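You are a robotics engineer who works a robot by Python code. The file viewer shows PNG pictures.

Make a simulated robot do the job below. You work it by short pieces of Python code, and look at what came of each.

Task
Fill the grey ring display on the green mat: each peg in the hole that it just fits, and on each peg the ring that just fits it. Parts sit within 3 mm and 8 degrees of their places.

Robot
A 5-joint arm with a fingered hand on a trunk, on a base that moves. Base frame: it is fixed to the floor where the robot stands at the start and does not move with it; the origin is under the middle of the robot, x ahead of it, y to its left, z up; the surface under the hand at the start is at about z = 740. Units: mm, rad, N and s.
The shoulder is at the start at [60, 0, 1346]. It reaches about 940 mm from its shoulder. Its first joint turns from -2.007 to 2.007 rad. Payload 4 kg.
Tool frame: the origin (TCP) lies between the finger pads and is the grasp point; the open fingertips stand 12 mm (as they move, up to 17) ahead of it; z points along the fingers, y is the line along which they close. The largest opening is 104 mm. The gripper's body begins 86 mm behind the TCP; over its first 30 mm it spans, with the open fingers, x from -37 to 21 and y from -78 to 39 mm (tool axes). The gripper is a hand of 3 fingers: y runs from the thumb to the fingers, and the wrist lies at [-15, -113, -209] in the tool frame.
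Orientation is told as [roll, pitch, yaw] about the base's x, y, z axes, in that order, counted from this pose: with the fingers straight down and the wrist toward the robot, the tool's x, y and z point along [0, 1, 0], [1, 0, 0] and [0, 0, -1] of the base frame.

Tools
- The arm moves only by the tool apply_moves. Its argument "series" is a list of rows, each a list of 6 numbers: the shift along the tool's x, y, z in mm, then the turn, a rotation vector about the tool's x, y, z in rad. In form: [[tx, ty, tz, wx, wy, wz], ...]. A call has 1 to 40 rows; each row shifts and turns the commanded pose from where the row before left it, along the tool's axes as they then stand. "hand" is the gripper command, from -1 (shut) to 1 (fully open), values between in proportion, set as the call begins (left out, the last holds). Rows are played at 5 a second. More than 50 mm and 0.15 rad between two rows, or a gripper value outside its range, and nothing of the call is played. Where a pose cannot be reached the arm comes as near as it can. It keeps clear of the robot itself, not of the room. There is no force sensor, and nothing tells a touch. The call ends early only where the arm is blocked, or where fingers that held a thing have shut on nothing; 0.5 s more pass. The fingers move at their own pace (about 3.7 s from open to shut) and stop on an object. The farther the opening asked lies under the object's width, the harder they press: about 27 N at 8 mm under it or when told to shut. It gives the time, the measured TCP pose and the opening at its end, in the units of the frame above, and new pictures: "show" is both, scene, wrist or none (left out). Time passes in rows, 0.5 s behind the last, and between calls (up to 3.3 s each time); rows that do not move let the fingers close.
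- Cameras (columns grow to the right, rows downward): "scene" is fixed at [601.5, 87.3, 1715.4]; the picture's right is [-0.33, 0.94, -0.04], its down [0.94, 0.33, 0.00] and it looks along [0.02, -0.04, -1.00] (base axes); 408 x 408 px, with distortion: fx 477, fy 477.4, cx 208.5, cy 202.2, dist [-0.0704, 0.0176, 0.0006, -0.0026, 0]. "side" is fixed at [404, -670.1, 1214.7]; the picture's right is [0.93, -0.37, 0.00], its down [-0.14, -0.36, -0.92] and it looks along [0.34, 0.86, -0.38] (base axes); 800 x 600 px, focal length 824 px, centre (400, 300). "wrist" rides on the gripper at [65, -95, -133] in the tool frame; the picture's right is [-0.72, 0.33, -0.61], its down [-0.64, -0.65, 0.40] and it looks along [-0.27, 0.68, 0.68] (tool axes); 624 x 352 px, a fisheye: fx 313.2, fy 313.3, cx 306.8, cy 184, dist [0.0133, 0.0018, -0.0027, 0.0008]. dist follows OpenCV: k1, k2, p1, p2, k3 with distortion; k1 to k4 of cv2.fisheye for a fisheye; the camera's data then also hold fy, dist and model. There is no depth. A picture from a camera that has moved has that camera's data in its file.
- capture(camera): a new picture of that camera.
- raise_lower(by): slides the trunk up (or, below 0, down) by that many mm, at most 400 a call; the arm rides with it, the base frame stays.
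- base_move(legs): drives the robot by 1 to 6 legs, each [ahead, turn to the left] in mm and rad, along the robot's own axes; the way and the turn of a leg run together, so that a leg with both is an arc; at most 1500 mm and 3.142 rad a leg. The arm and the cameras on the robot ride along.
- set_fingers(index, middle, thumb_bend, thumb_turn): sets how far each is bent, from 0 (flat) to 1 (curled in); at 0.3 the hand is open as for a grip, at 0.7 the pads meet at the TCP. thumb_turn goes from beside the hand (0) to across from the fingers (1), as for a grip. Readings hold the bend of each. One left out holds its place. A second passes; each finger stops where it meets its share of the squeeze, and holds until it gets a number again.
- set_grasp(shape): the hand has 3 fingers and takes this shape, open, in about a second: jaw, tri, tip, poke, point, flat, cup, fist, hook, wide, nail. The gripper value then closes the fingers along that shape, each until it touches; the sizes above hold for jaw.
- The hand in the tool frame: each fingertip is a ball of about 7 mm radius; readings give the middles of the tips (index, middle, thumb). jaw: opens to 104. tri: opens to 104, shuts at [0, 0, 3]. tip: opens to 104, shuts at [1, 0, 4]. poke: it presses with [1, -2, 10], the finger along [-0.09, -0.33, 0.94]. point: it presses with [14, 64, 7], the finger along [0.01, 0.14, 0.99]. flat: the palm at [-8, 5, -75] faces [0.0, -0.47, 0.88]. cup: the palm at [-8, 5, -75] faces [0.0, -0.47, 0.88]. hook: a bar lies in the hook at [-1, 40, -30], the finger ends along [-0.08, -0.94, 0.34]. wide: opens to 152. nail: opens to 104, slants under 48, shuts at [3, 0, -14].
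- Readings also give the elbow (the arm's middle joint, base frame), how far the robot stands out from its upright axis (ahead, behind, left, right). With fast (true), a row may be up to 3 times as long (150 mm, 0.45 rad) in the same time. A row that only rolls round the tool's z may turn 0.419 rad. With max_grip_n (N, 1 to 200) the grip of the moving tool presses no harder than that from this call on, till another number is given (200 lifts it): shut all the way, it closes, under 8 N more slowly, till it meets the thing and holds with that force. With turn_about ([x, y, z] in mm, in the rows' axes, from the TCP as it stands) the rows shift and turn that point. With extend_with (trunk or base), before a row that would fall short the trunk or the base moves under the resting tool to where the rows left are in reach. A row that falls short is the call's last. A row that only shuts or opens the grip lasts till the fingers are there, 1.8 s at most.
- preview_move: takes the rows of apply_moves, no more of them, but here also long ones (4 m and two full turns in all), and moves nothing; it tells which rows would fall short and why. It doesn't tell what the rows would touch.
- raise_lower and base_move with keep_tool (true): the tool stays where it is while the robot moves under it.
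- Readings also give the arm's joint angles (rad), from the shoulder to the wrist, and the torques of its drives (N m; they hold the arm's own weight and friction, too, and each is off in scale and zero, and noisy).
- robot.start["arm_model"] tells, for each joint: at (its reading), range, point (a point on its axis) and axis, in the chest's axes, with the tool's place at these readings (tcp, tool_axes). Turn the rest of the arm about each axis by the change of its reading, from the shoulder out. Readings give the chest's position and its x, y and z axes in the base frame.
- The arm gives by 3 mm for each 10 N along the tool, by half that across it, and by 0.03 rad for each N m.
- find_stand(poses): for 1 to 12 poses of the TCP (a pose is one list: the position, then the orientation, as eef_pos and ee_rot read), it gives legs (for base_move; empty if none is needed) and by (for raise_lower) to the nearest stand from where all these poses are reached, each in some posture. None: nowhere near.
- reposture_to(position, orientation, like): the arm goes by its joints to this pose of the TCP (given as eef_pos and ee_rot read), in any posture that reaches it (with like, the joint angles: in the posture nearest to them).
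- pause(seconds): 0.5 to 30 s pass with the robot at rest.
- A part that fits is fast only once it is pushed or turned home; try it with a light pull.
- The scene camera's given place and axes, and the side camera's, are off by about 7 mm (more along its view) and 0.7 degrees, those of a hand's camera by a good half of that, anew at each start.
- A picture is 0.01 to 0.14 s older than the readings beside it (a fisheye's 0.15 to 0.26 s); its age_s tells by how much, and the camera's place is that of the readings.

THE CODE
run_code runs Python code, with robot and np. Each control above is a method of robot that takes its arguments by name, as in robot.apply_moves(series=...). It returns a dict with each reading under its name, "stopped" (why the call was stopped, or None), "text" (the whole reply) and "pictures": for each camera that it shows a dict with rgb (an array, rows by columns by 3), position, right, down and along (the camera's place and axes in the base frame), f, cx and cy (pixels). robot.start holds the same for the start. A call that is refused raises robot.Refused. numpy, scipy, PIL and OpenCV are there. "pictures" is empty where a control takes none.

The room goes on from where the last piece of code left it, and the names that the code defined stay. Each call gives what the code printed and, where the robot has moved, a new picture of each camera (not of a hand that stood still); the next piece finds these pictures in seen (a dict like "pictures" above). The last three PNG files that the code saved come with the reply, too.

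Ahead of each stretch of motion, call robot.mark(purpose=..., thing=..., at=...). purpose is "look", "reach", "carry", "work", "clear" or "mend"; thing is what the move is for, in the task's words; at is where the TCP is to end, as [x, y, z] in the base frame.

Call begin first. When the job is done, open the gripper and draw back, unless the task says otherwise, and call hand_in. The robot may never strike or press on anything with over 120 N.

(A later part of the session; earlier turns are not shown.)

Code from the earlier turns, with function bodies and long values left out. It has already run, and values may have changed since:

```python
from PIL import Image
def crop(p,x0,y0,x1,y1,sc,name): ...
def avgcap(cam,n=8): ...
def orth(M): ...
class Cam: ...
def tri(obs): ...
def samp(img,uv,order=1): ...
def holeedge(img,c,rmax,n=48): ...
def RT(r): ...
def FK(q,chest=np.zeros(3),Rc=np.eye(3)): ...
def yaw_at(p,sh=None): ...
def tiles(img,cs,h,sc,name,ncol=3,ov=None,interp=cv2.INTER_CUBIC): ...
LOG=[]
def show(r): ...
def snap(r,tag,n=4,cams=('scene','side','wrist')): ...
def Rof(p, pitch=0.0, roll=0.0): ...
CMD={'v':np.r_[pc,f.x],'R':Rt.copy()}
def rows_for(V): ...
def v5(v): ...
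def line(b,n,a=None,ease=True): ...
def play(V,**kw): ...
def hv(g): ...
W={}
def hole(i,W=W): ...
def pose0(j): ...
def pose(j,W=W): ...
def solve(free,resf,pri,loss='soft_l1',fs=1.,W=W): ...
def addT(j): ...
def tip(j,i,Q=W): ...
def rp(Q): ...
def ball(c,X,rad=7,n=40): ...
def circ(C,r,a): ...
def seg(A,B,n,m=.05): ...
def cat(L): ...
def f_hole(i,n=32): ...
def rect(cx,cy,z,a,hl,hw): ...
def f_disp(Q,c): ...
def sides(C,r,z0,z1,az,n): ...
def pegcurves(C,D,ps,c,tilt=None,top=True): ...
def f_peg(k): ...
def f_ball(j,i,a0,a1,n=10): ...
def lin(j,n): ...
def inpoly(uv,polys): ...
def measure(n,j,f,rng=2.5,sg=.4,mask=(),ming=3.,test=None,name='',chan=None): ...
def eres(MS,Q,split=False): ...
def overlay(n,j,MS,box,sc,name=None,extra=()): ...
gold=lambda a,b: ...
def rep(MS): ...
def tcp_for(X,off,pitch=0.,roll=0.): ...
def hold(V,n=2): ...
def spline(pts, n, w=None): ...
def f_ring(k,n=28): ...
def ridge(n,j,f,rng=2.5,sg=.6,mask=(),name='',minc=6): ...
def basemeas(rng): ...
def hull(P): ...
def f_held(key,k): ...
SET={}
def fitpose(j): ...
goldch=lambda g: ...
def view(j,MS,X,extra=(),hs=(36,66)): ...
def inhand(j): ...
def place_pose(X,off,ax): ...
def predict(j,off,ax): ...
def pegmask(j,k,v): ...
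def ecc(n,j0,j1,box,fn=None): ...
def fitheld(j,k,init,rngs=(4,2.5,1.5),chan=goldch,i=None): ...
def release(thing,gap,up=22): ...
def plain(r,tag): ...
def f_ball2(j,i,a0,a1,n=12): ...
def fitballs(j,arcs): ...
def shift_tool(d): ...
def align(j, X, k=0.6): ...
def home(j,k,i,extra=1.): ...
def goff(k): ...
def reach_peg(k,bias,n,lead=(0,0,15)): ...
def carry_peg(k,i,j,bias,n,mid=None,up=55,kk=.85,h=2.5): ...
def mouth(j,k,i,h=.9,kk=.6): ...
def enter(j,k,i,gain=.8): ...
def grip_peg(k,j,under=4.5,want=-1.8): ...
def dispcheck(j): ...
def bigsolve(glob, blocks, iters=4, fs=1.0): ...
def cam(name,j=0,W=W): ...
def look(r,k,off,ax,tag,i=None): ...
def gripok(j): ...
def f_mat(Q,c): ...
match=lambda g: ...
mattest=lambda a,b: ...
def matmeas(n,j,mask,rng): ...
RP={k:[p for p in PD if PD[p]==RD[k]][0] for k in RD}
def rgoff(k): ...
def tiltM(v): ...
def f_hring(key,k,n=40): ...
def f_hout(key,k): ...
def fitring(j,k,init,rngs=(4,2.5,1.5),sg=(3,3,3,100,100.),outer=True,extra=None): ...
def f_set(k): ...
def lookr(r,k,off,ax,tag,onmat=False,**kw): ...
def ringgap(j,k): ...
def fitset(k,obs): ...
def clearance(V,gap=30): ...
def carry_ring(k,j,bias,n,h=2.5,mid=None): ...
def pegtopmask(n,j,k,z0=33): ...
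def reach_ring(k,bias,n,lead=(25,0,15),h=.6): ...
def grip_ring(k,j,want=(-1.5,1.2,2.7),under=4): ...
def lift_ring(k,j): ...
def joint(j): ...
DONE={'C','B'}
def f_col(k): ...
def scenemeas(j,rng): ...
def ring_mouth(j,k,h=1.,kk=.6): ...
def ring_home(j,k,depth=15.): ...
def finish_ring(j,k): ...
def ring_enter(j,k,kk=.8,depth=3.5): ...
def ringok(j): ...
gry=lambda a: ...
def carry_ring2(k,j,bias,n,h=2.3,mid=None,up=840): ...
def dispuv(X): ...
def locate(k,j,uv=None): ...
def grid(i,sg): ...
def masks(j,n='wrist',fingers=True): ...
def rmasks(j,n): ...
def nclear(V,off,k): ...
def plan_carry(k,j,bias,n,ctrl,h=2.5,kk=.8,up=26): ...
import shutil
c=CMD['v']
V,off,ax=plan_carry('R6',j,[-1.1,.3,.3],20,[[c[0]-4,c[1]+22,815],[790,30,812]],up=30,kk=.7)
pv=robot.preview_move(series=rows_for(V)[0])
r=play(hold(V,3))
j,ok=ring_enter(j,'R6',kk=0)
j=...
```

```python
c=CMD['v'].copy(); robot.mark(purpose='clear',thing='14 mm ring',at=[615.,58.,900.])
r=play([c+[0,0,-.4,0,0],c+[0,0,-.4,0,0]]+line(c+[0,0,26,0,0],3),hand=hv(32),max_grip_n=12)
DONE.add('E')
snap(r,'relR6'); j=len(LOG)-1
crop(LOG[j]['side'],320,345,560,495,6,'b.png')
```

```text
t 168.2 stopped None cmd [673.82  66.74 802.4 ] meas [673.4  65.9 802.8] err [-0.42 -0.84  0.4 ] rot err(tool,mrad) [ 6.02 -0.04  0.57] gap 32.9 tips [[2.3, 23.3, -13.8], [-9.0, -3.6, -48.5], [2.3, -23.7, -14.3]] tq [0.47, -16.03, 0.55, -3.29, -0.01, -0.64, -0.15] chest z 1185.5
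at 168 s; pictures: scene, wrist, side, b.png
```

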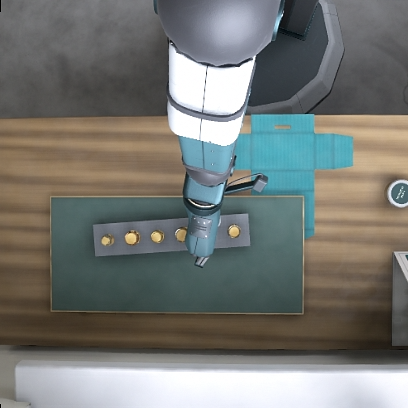

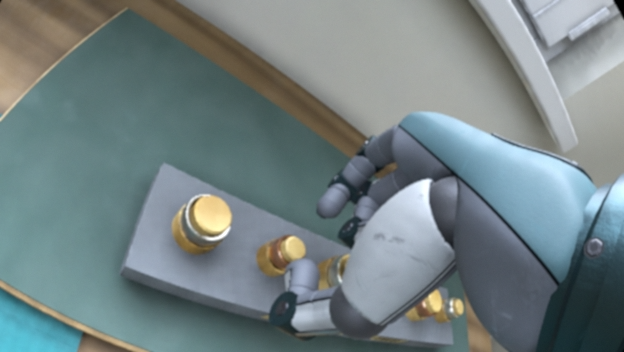

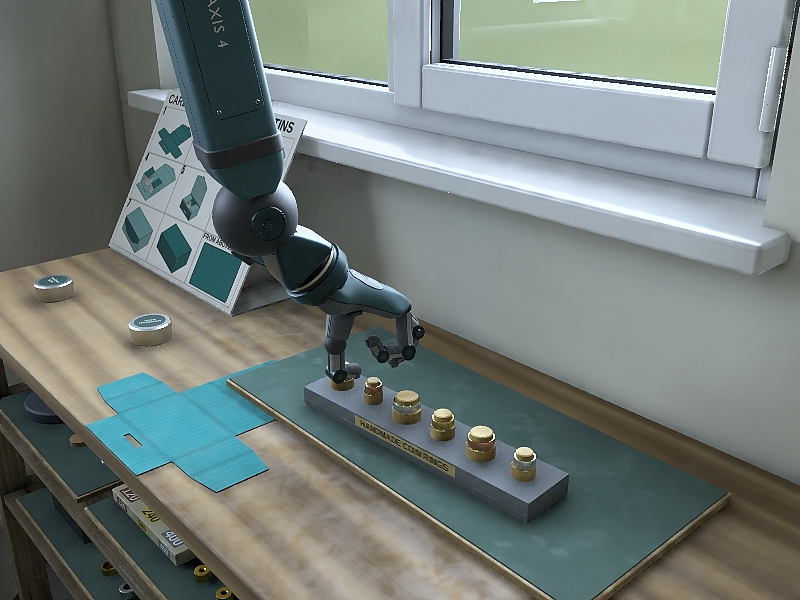

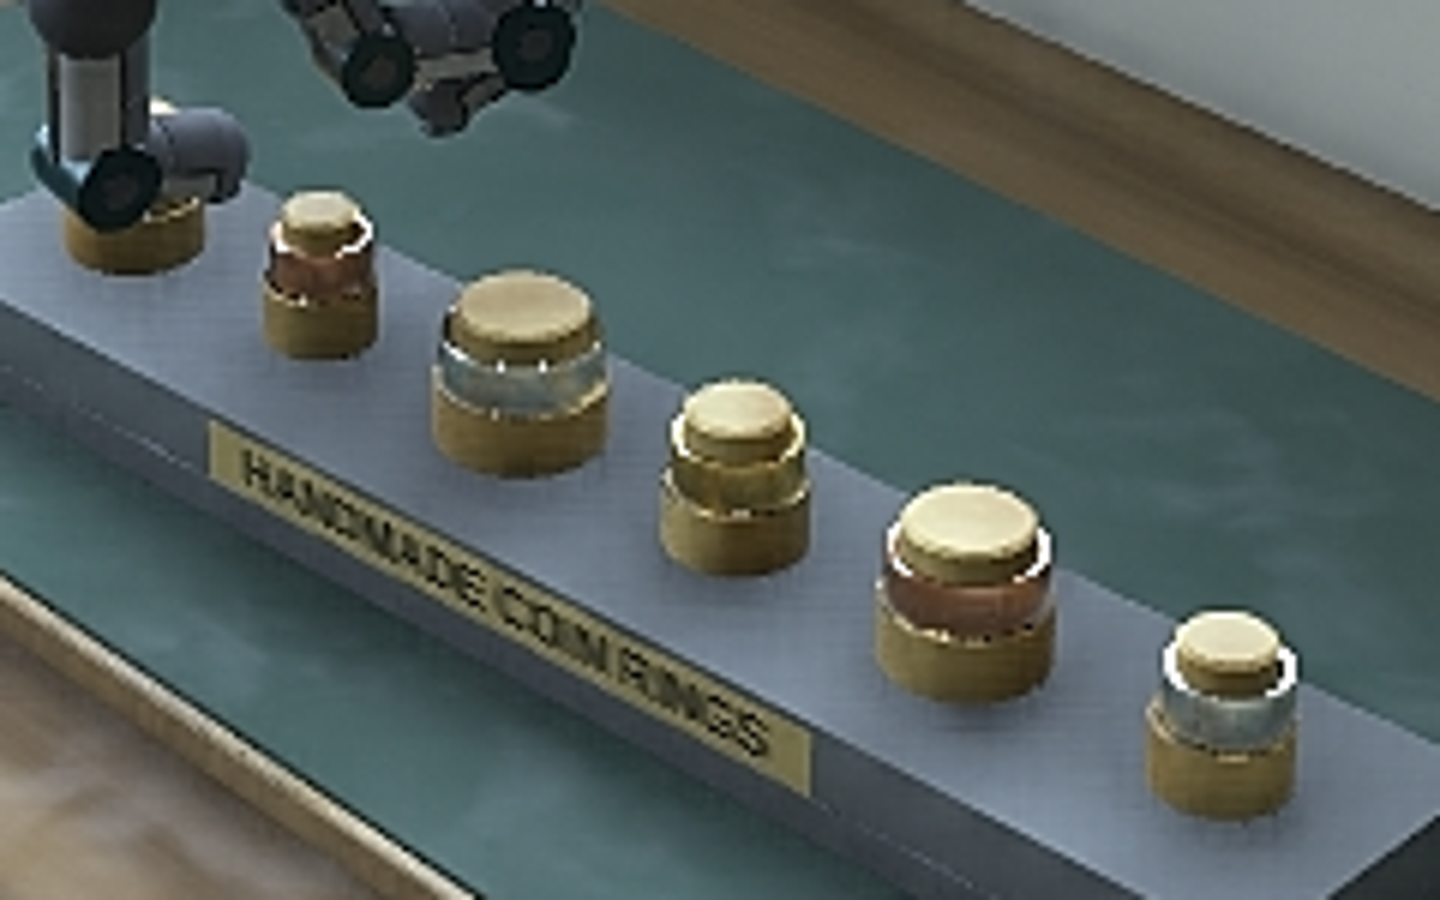

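```python
c=CMD['v'].copy(); g=np.array([615.,58.,900.,c[3],c[4]])
V=spline([c+[0,0,60,0,0],g],10)
print(robot.preview_move(series=rows_for(V)[0])['text'])
r=play(hold(V,2),hand=1)
snap(r,'final'); j=len(LOG)-1
crop(LOG[j]['side'],320,345,560,495,6,'b.png')
# overlay of the ideal places: pegs seated, rings on the collars
ex=[]
for k in RP:
    W['I'+k]=np.r_[W['S'+RP[k]]+[0,0,W['ps'][5]-14+7.4],0,0]
    ex+=[f_hring('I'+k,k),f_set(RP[k]),f_col(RP[k])]
overlay('side',j,[],(320,345,560,495),6.5,name='a.png',extra=ex)
print(W['ps'],{k:(W['S'+k]-hole(i)).round(2) for k,i in SET.items()})
try: dispcheck(j)
except Exception as e: print(e)
Image.fromarray(np.hstack([LOG[0]['scene']['rgb'],LOG[j]['scene']['rgb']])).resize((1632,816),Image.BICUBIC).save('c.png')
```

```text
every row is in reach
fingertips at the last pose, as now bent (base frame): [[636.0, 62.0, 916.0], [608.0, 49.0, 948.0], [589.0, 58.0, 914.0]]
t 170.8 stopped None cmd [615.  58. 900.] meas [613.9  59.1 903.4] err [-1.1  1.1  3.4] rot err(tool,mrad) [ 4.02  0.21 -3.65] gap 100.9 tips [[-0.1, 57.2, 3.4], [-9.0, -3.6, -48.5], [0.2, -59.0, 1.8]] tq [0.79, -13.4, 0.64, -3.08, -0.02, -0.64, -0.12] chest z 1185.5
[-0.27  3.15 -0.61 13.67 25.11 38.63 -1.  ] {'D': array([ -0.18,  -0.28, -12.33]), 'E': array([ -0.07,   0.33, -12.43]), 'B': array([ -0.14,   0.03, -12.41]), 'A': array([  0.38,   0.31, -12.75]), 'F': array([ -0.13,  -0.25, -12.7 ]), 'C': array([  0.02,   0.07, -12.41])}
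display moved [-0.06 -0.11] mrad 0.18883895443266852
at 171 s; pictures: scene, wrist, side, b.png, a.png, c.png
```

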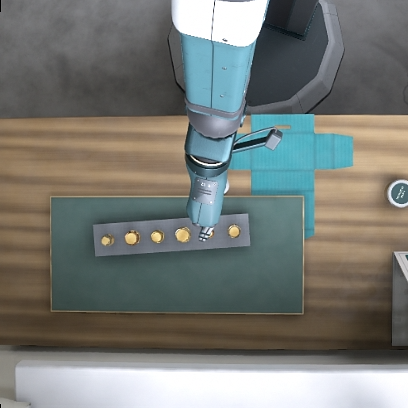

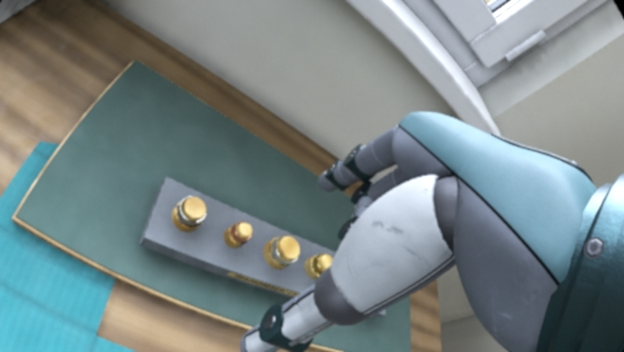

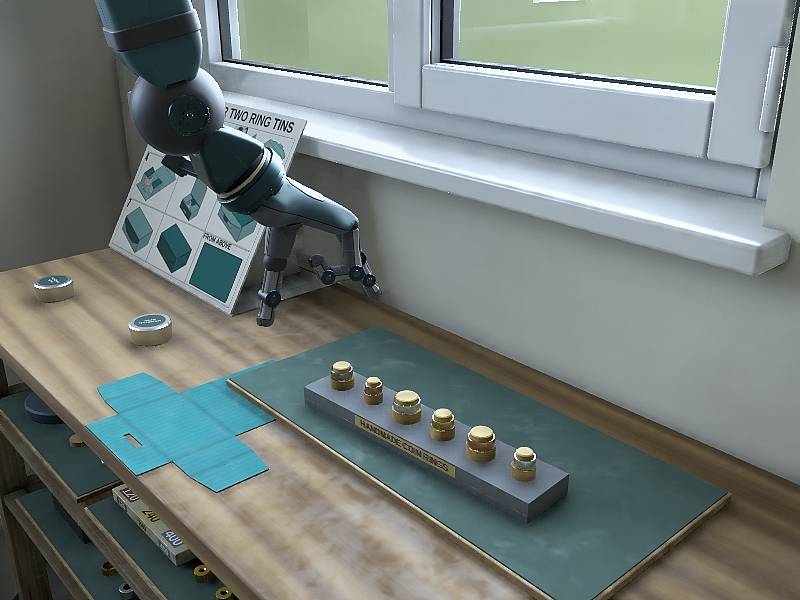

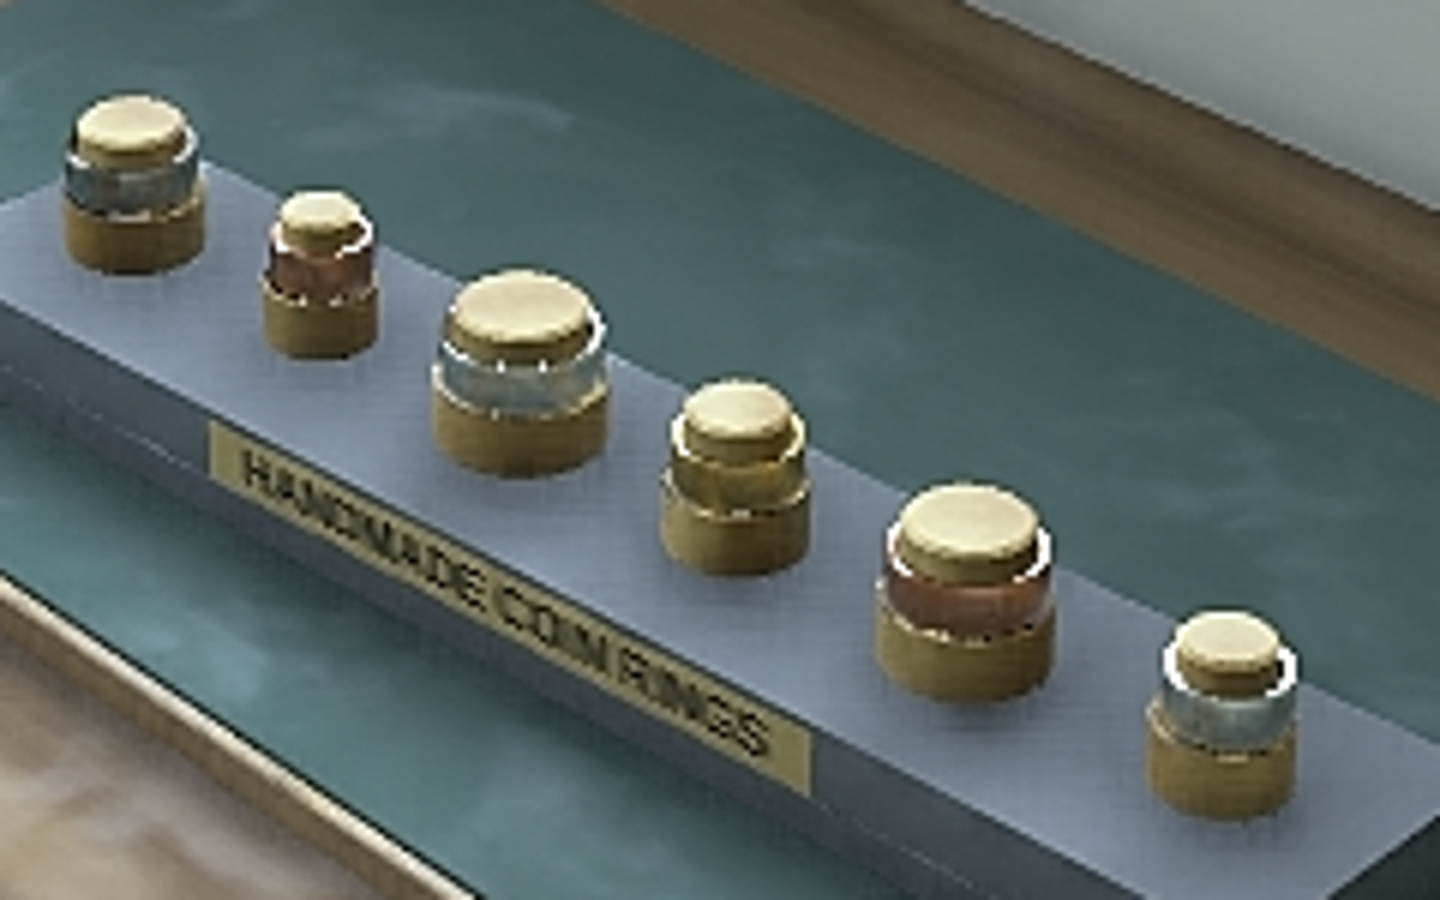

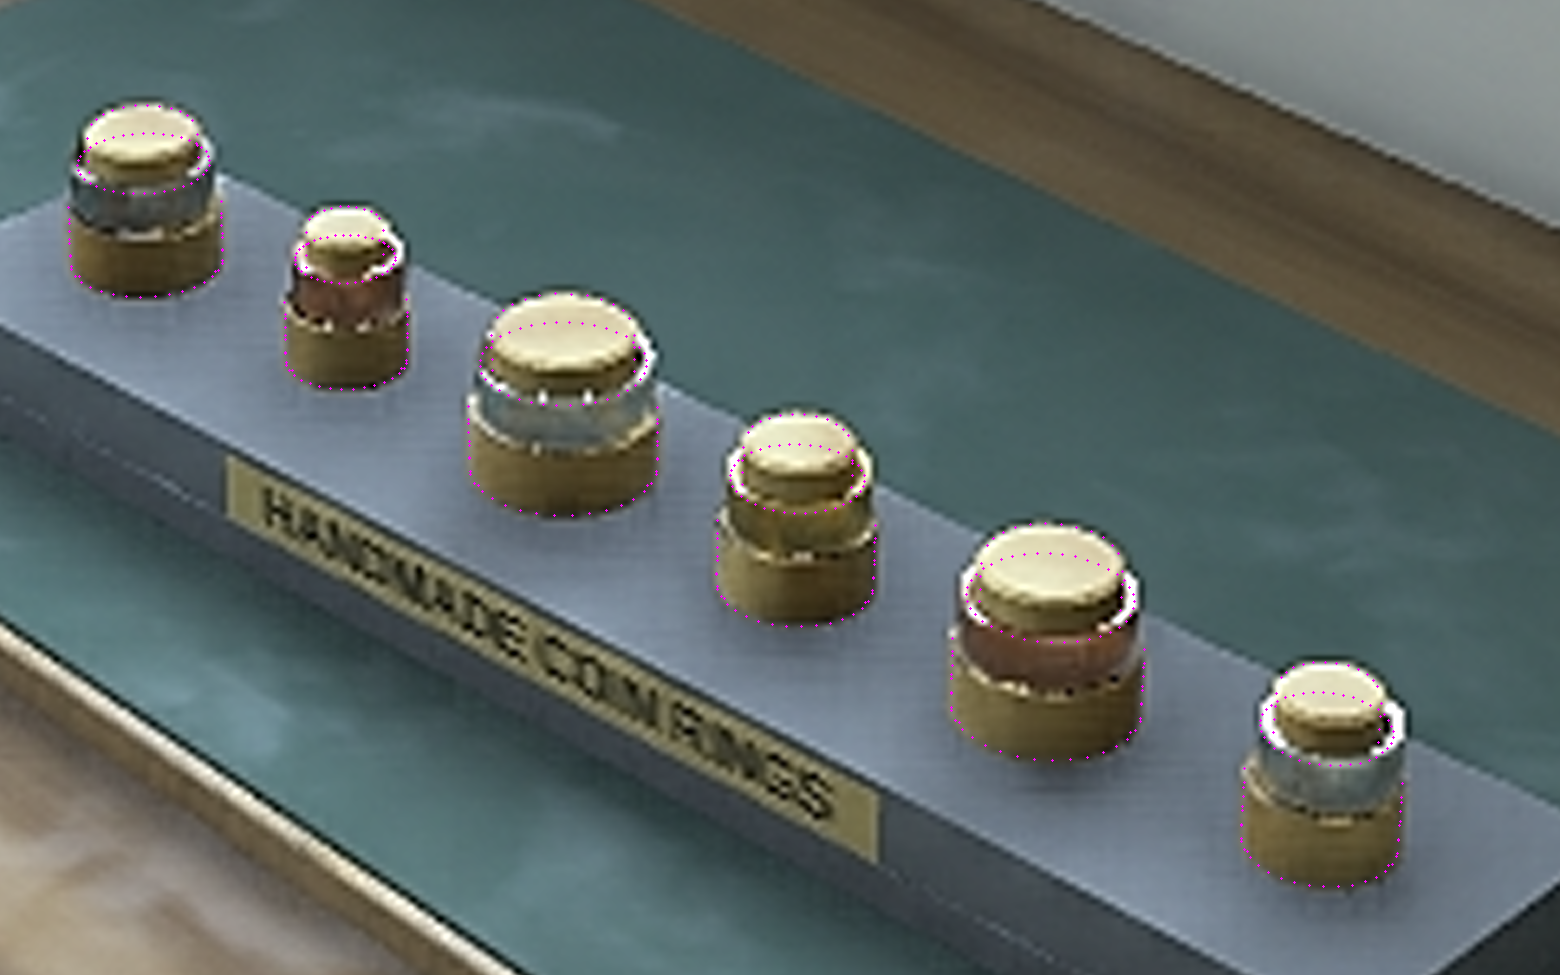

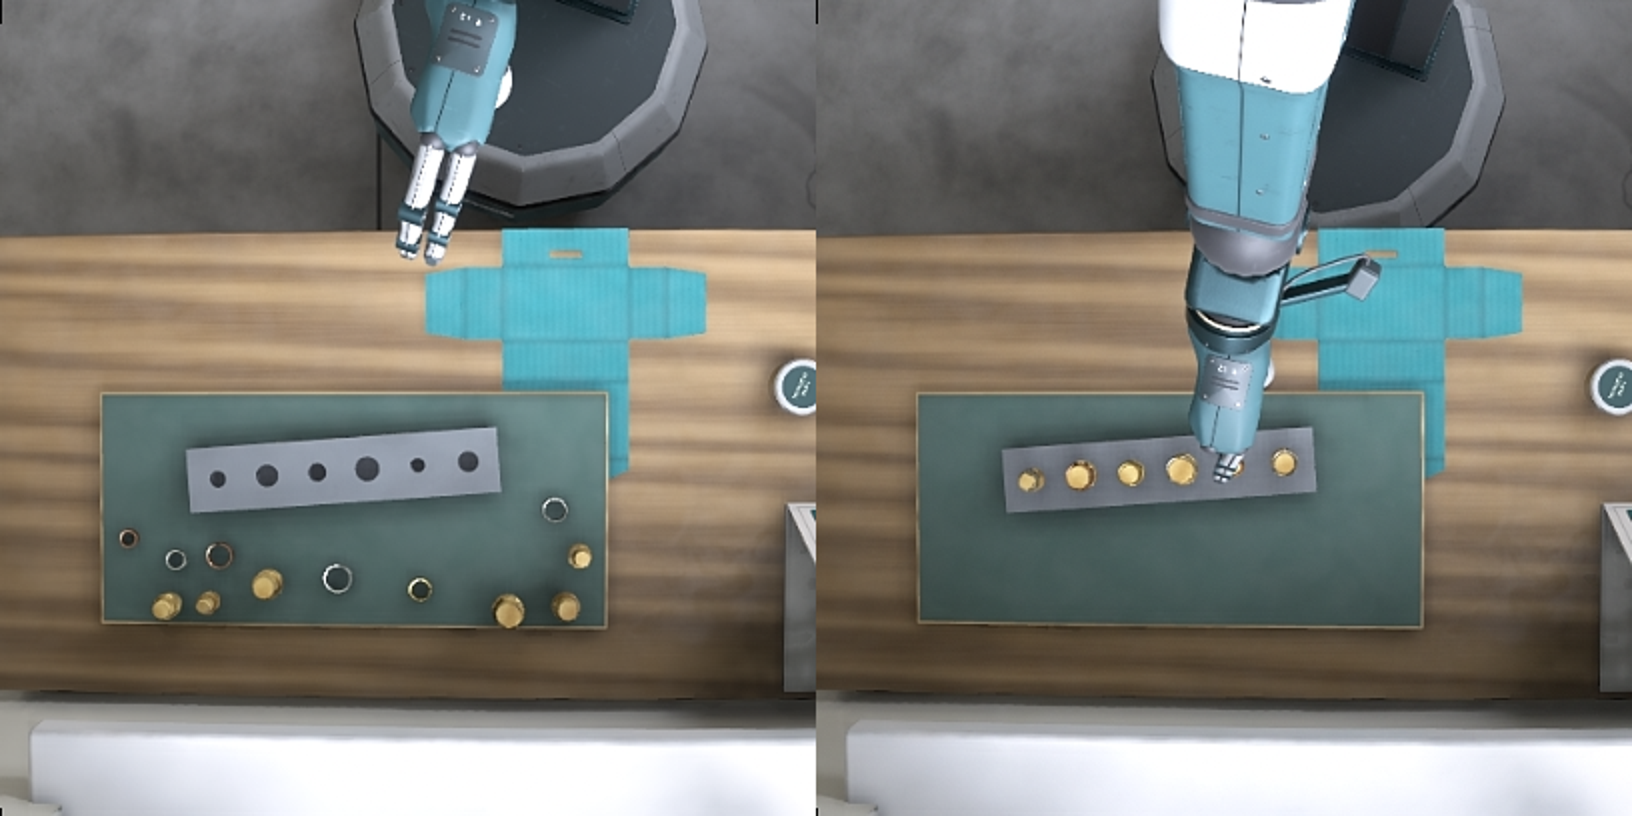

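Request:
hand_in()

```text
Handed in.
```

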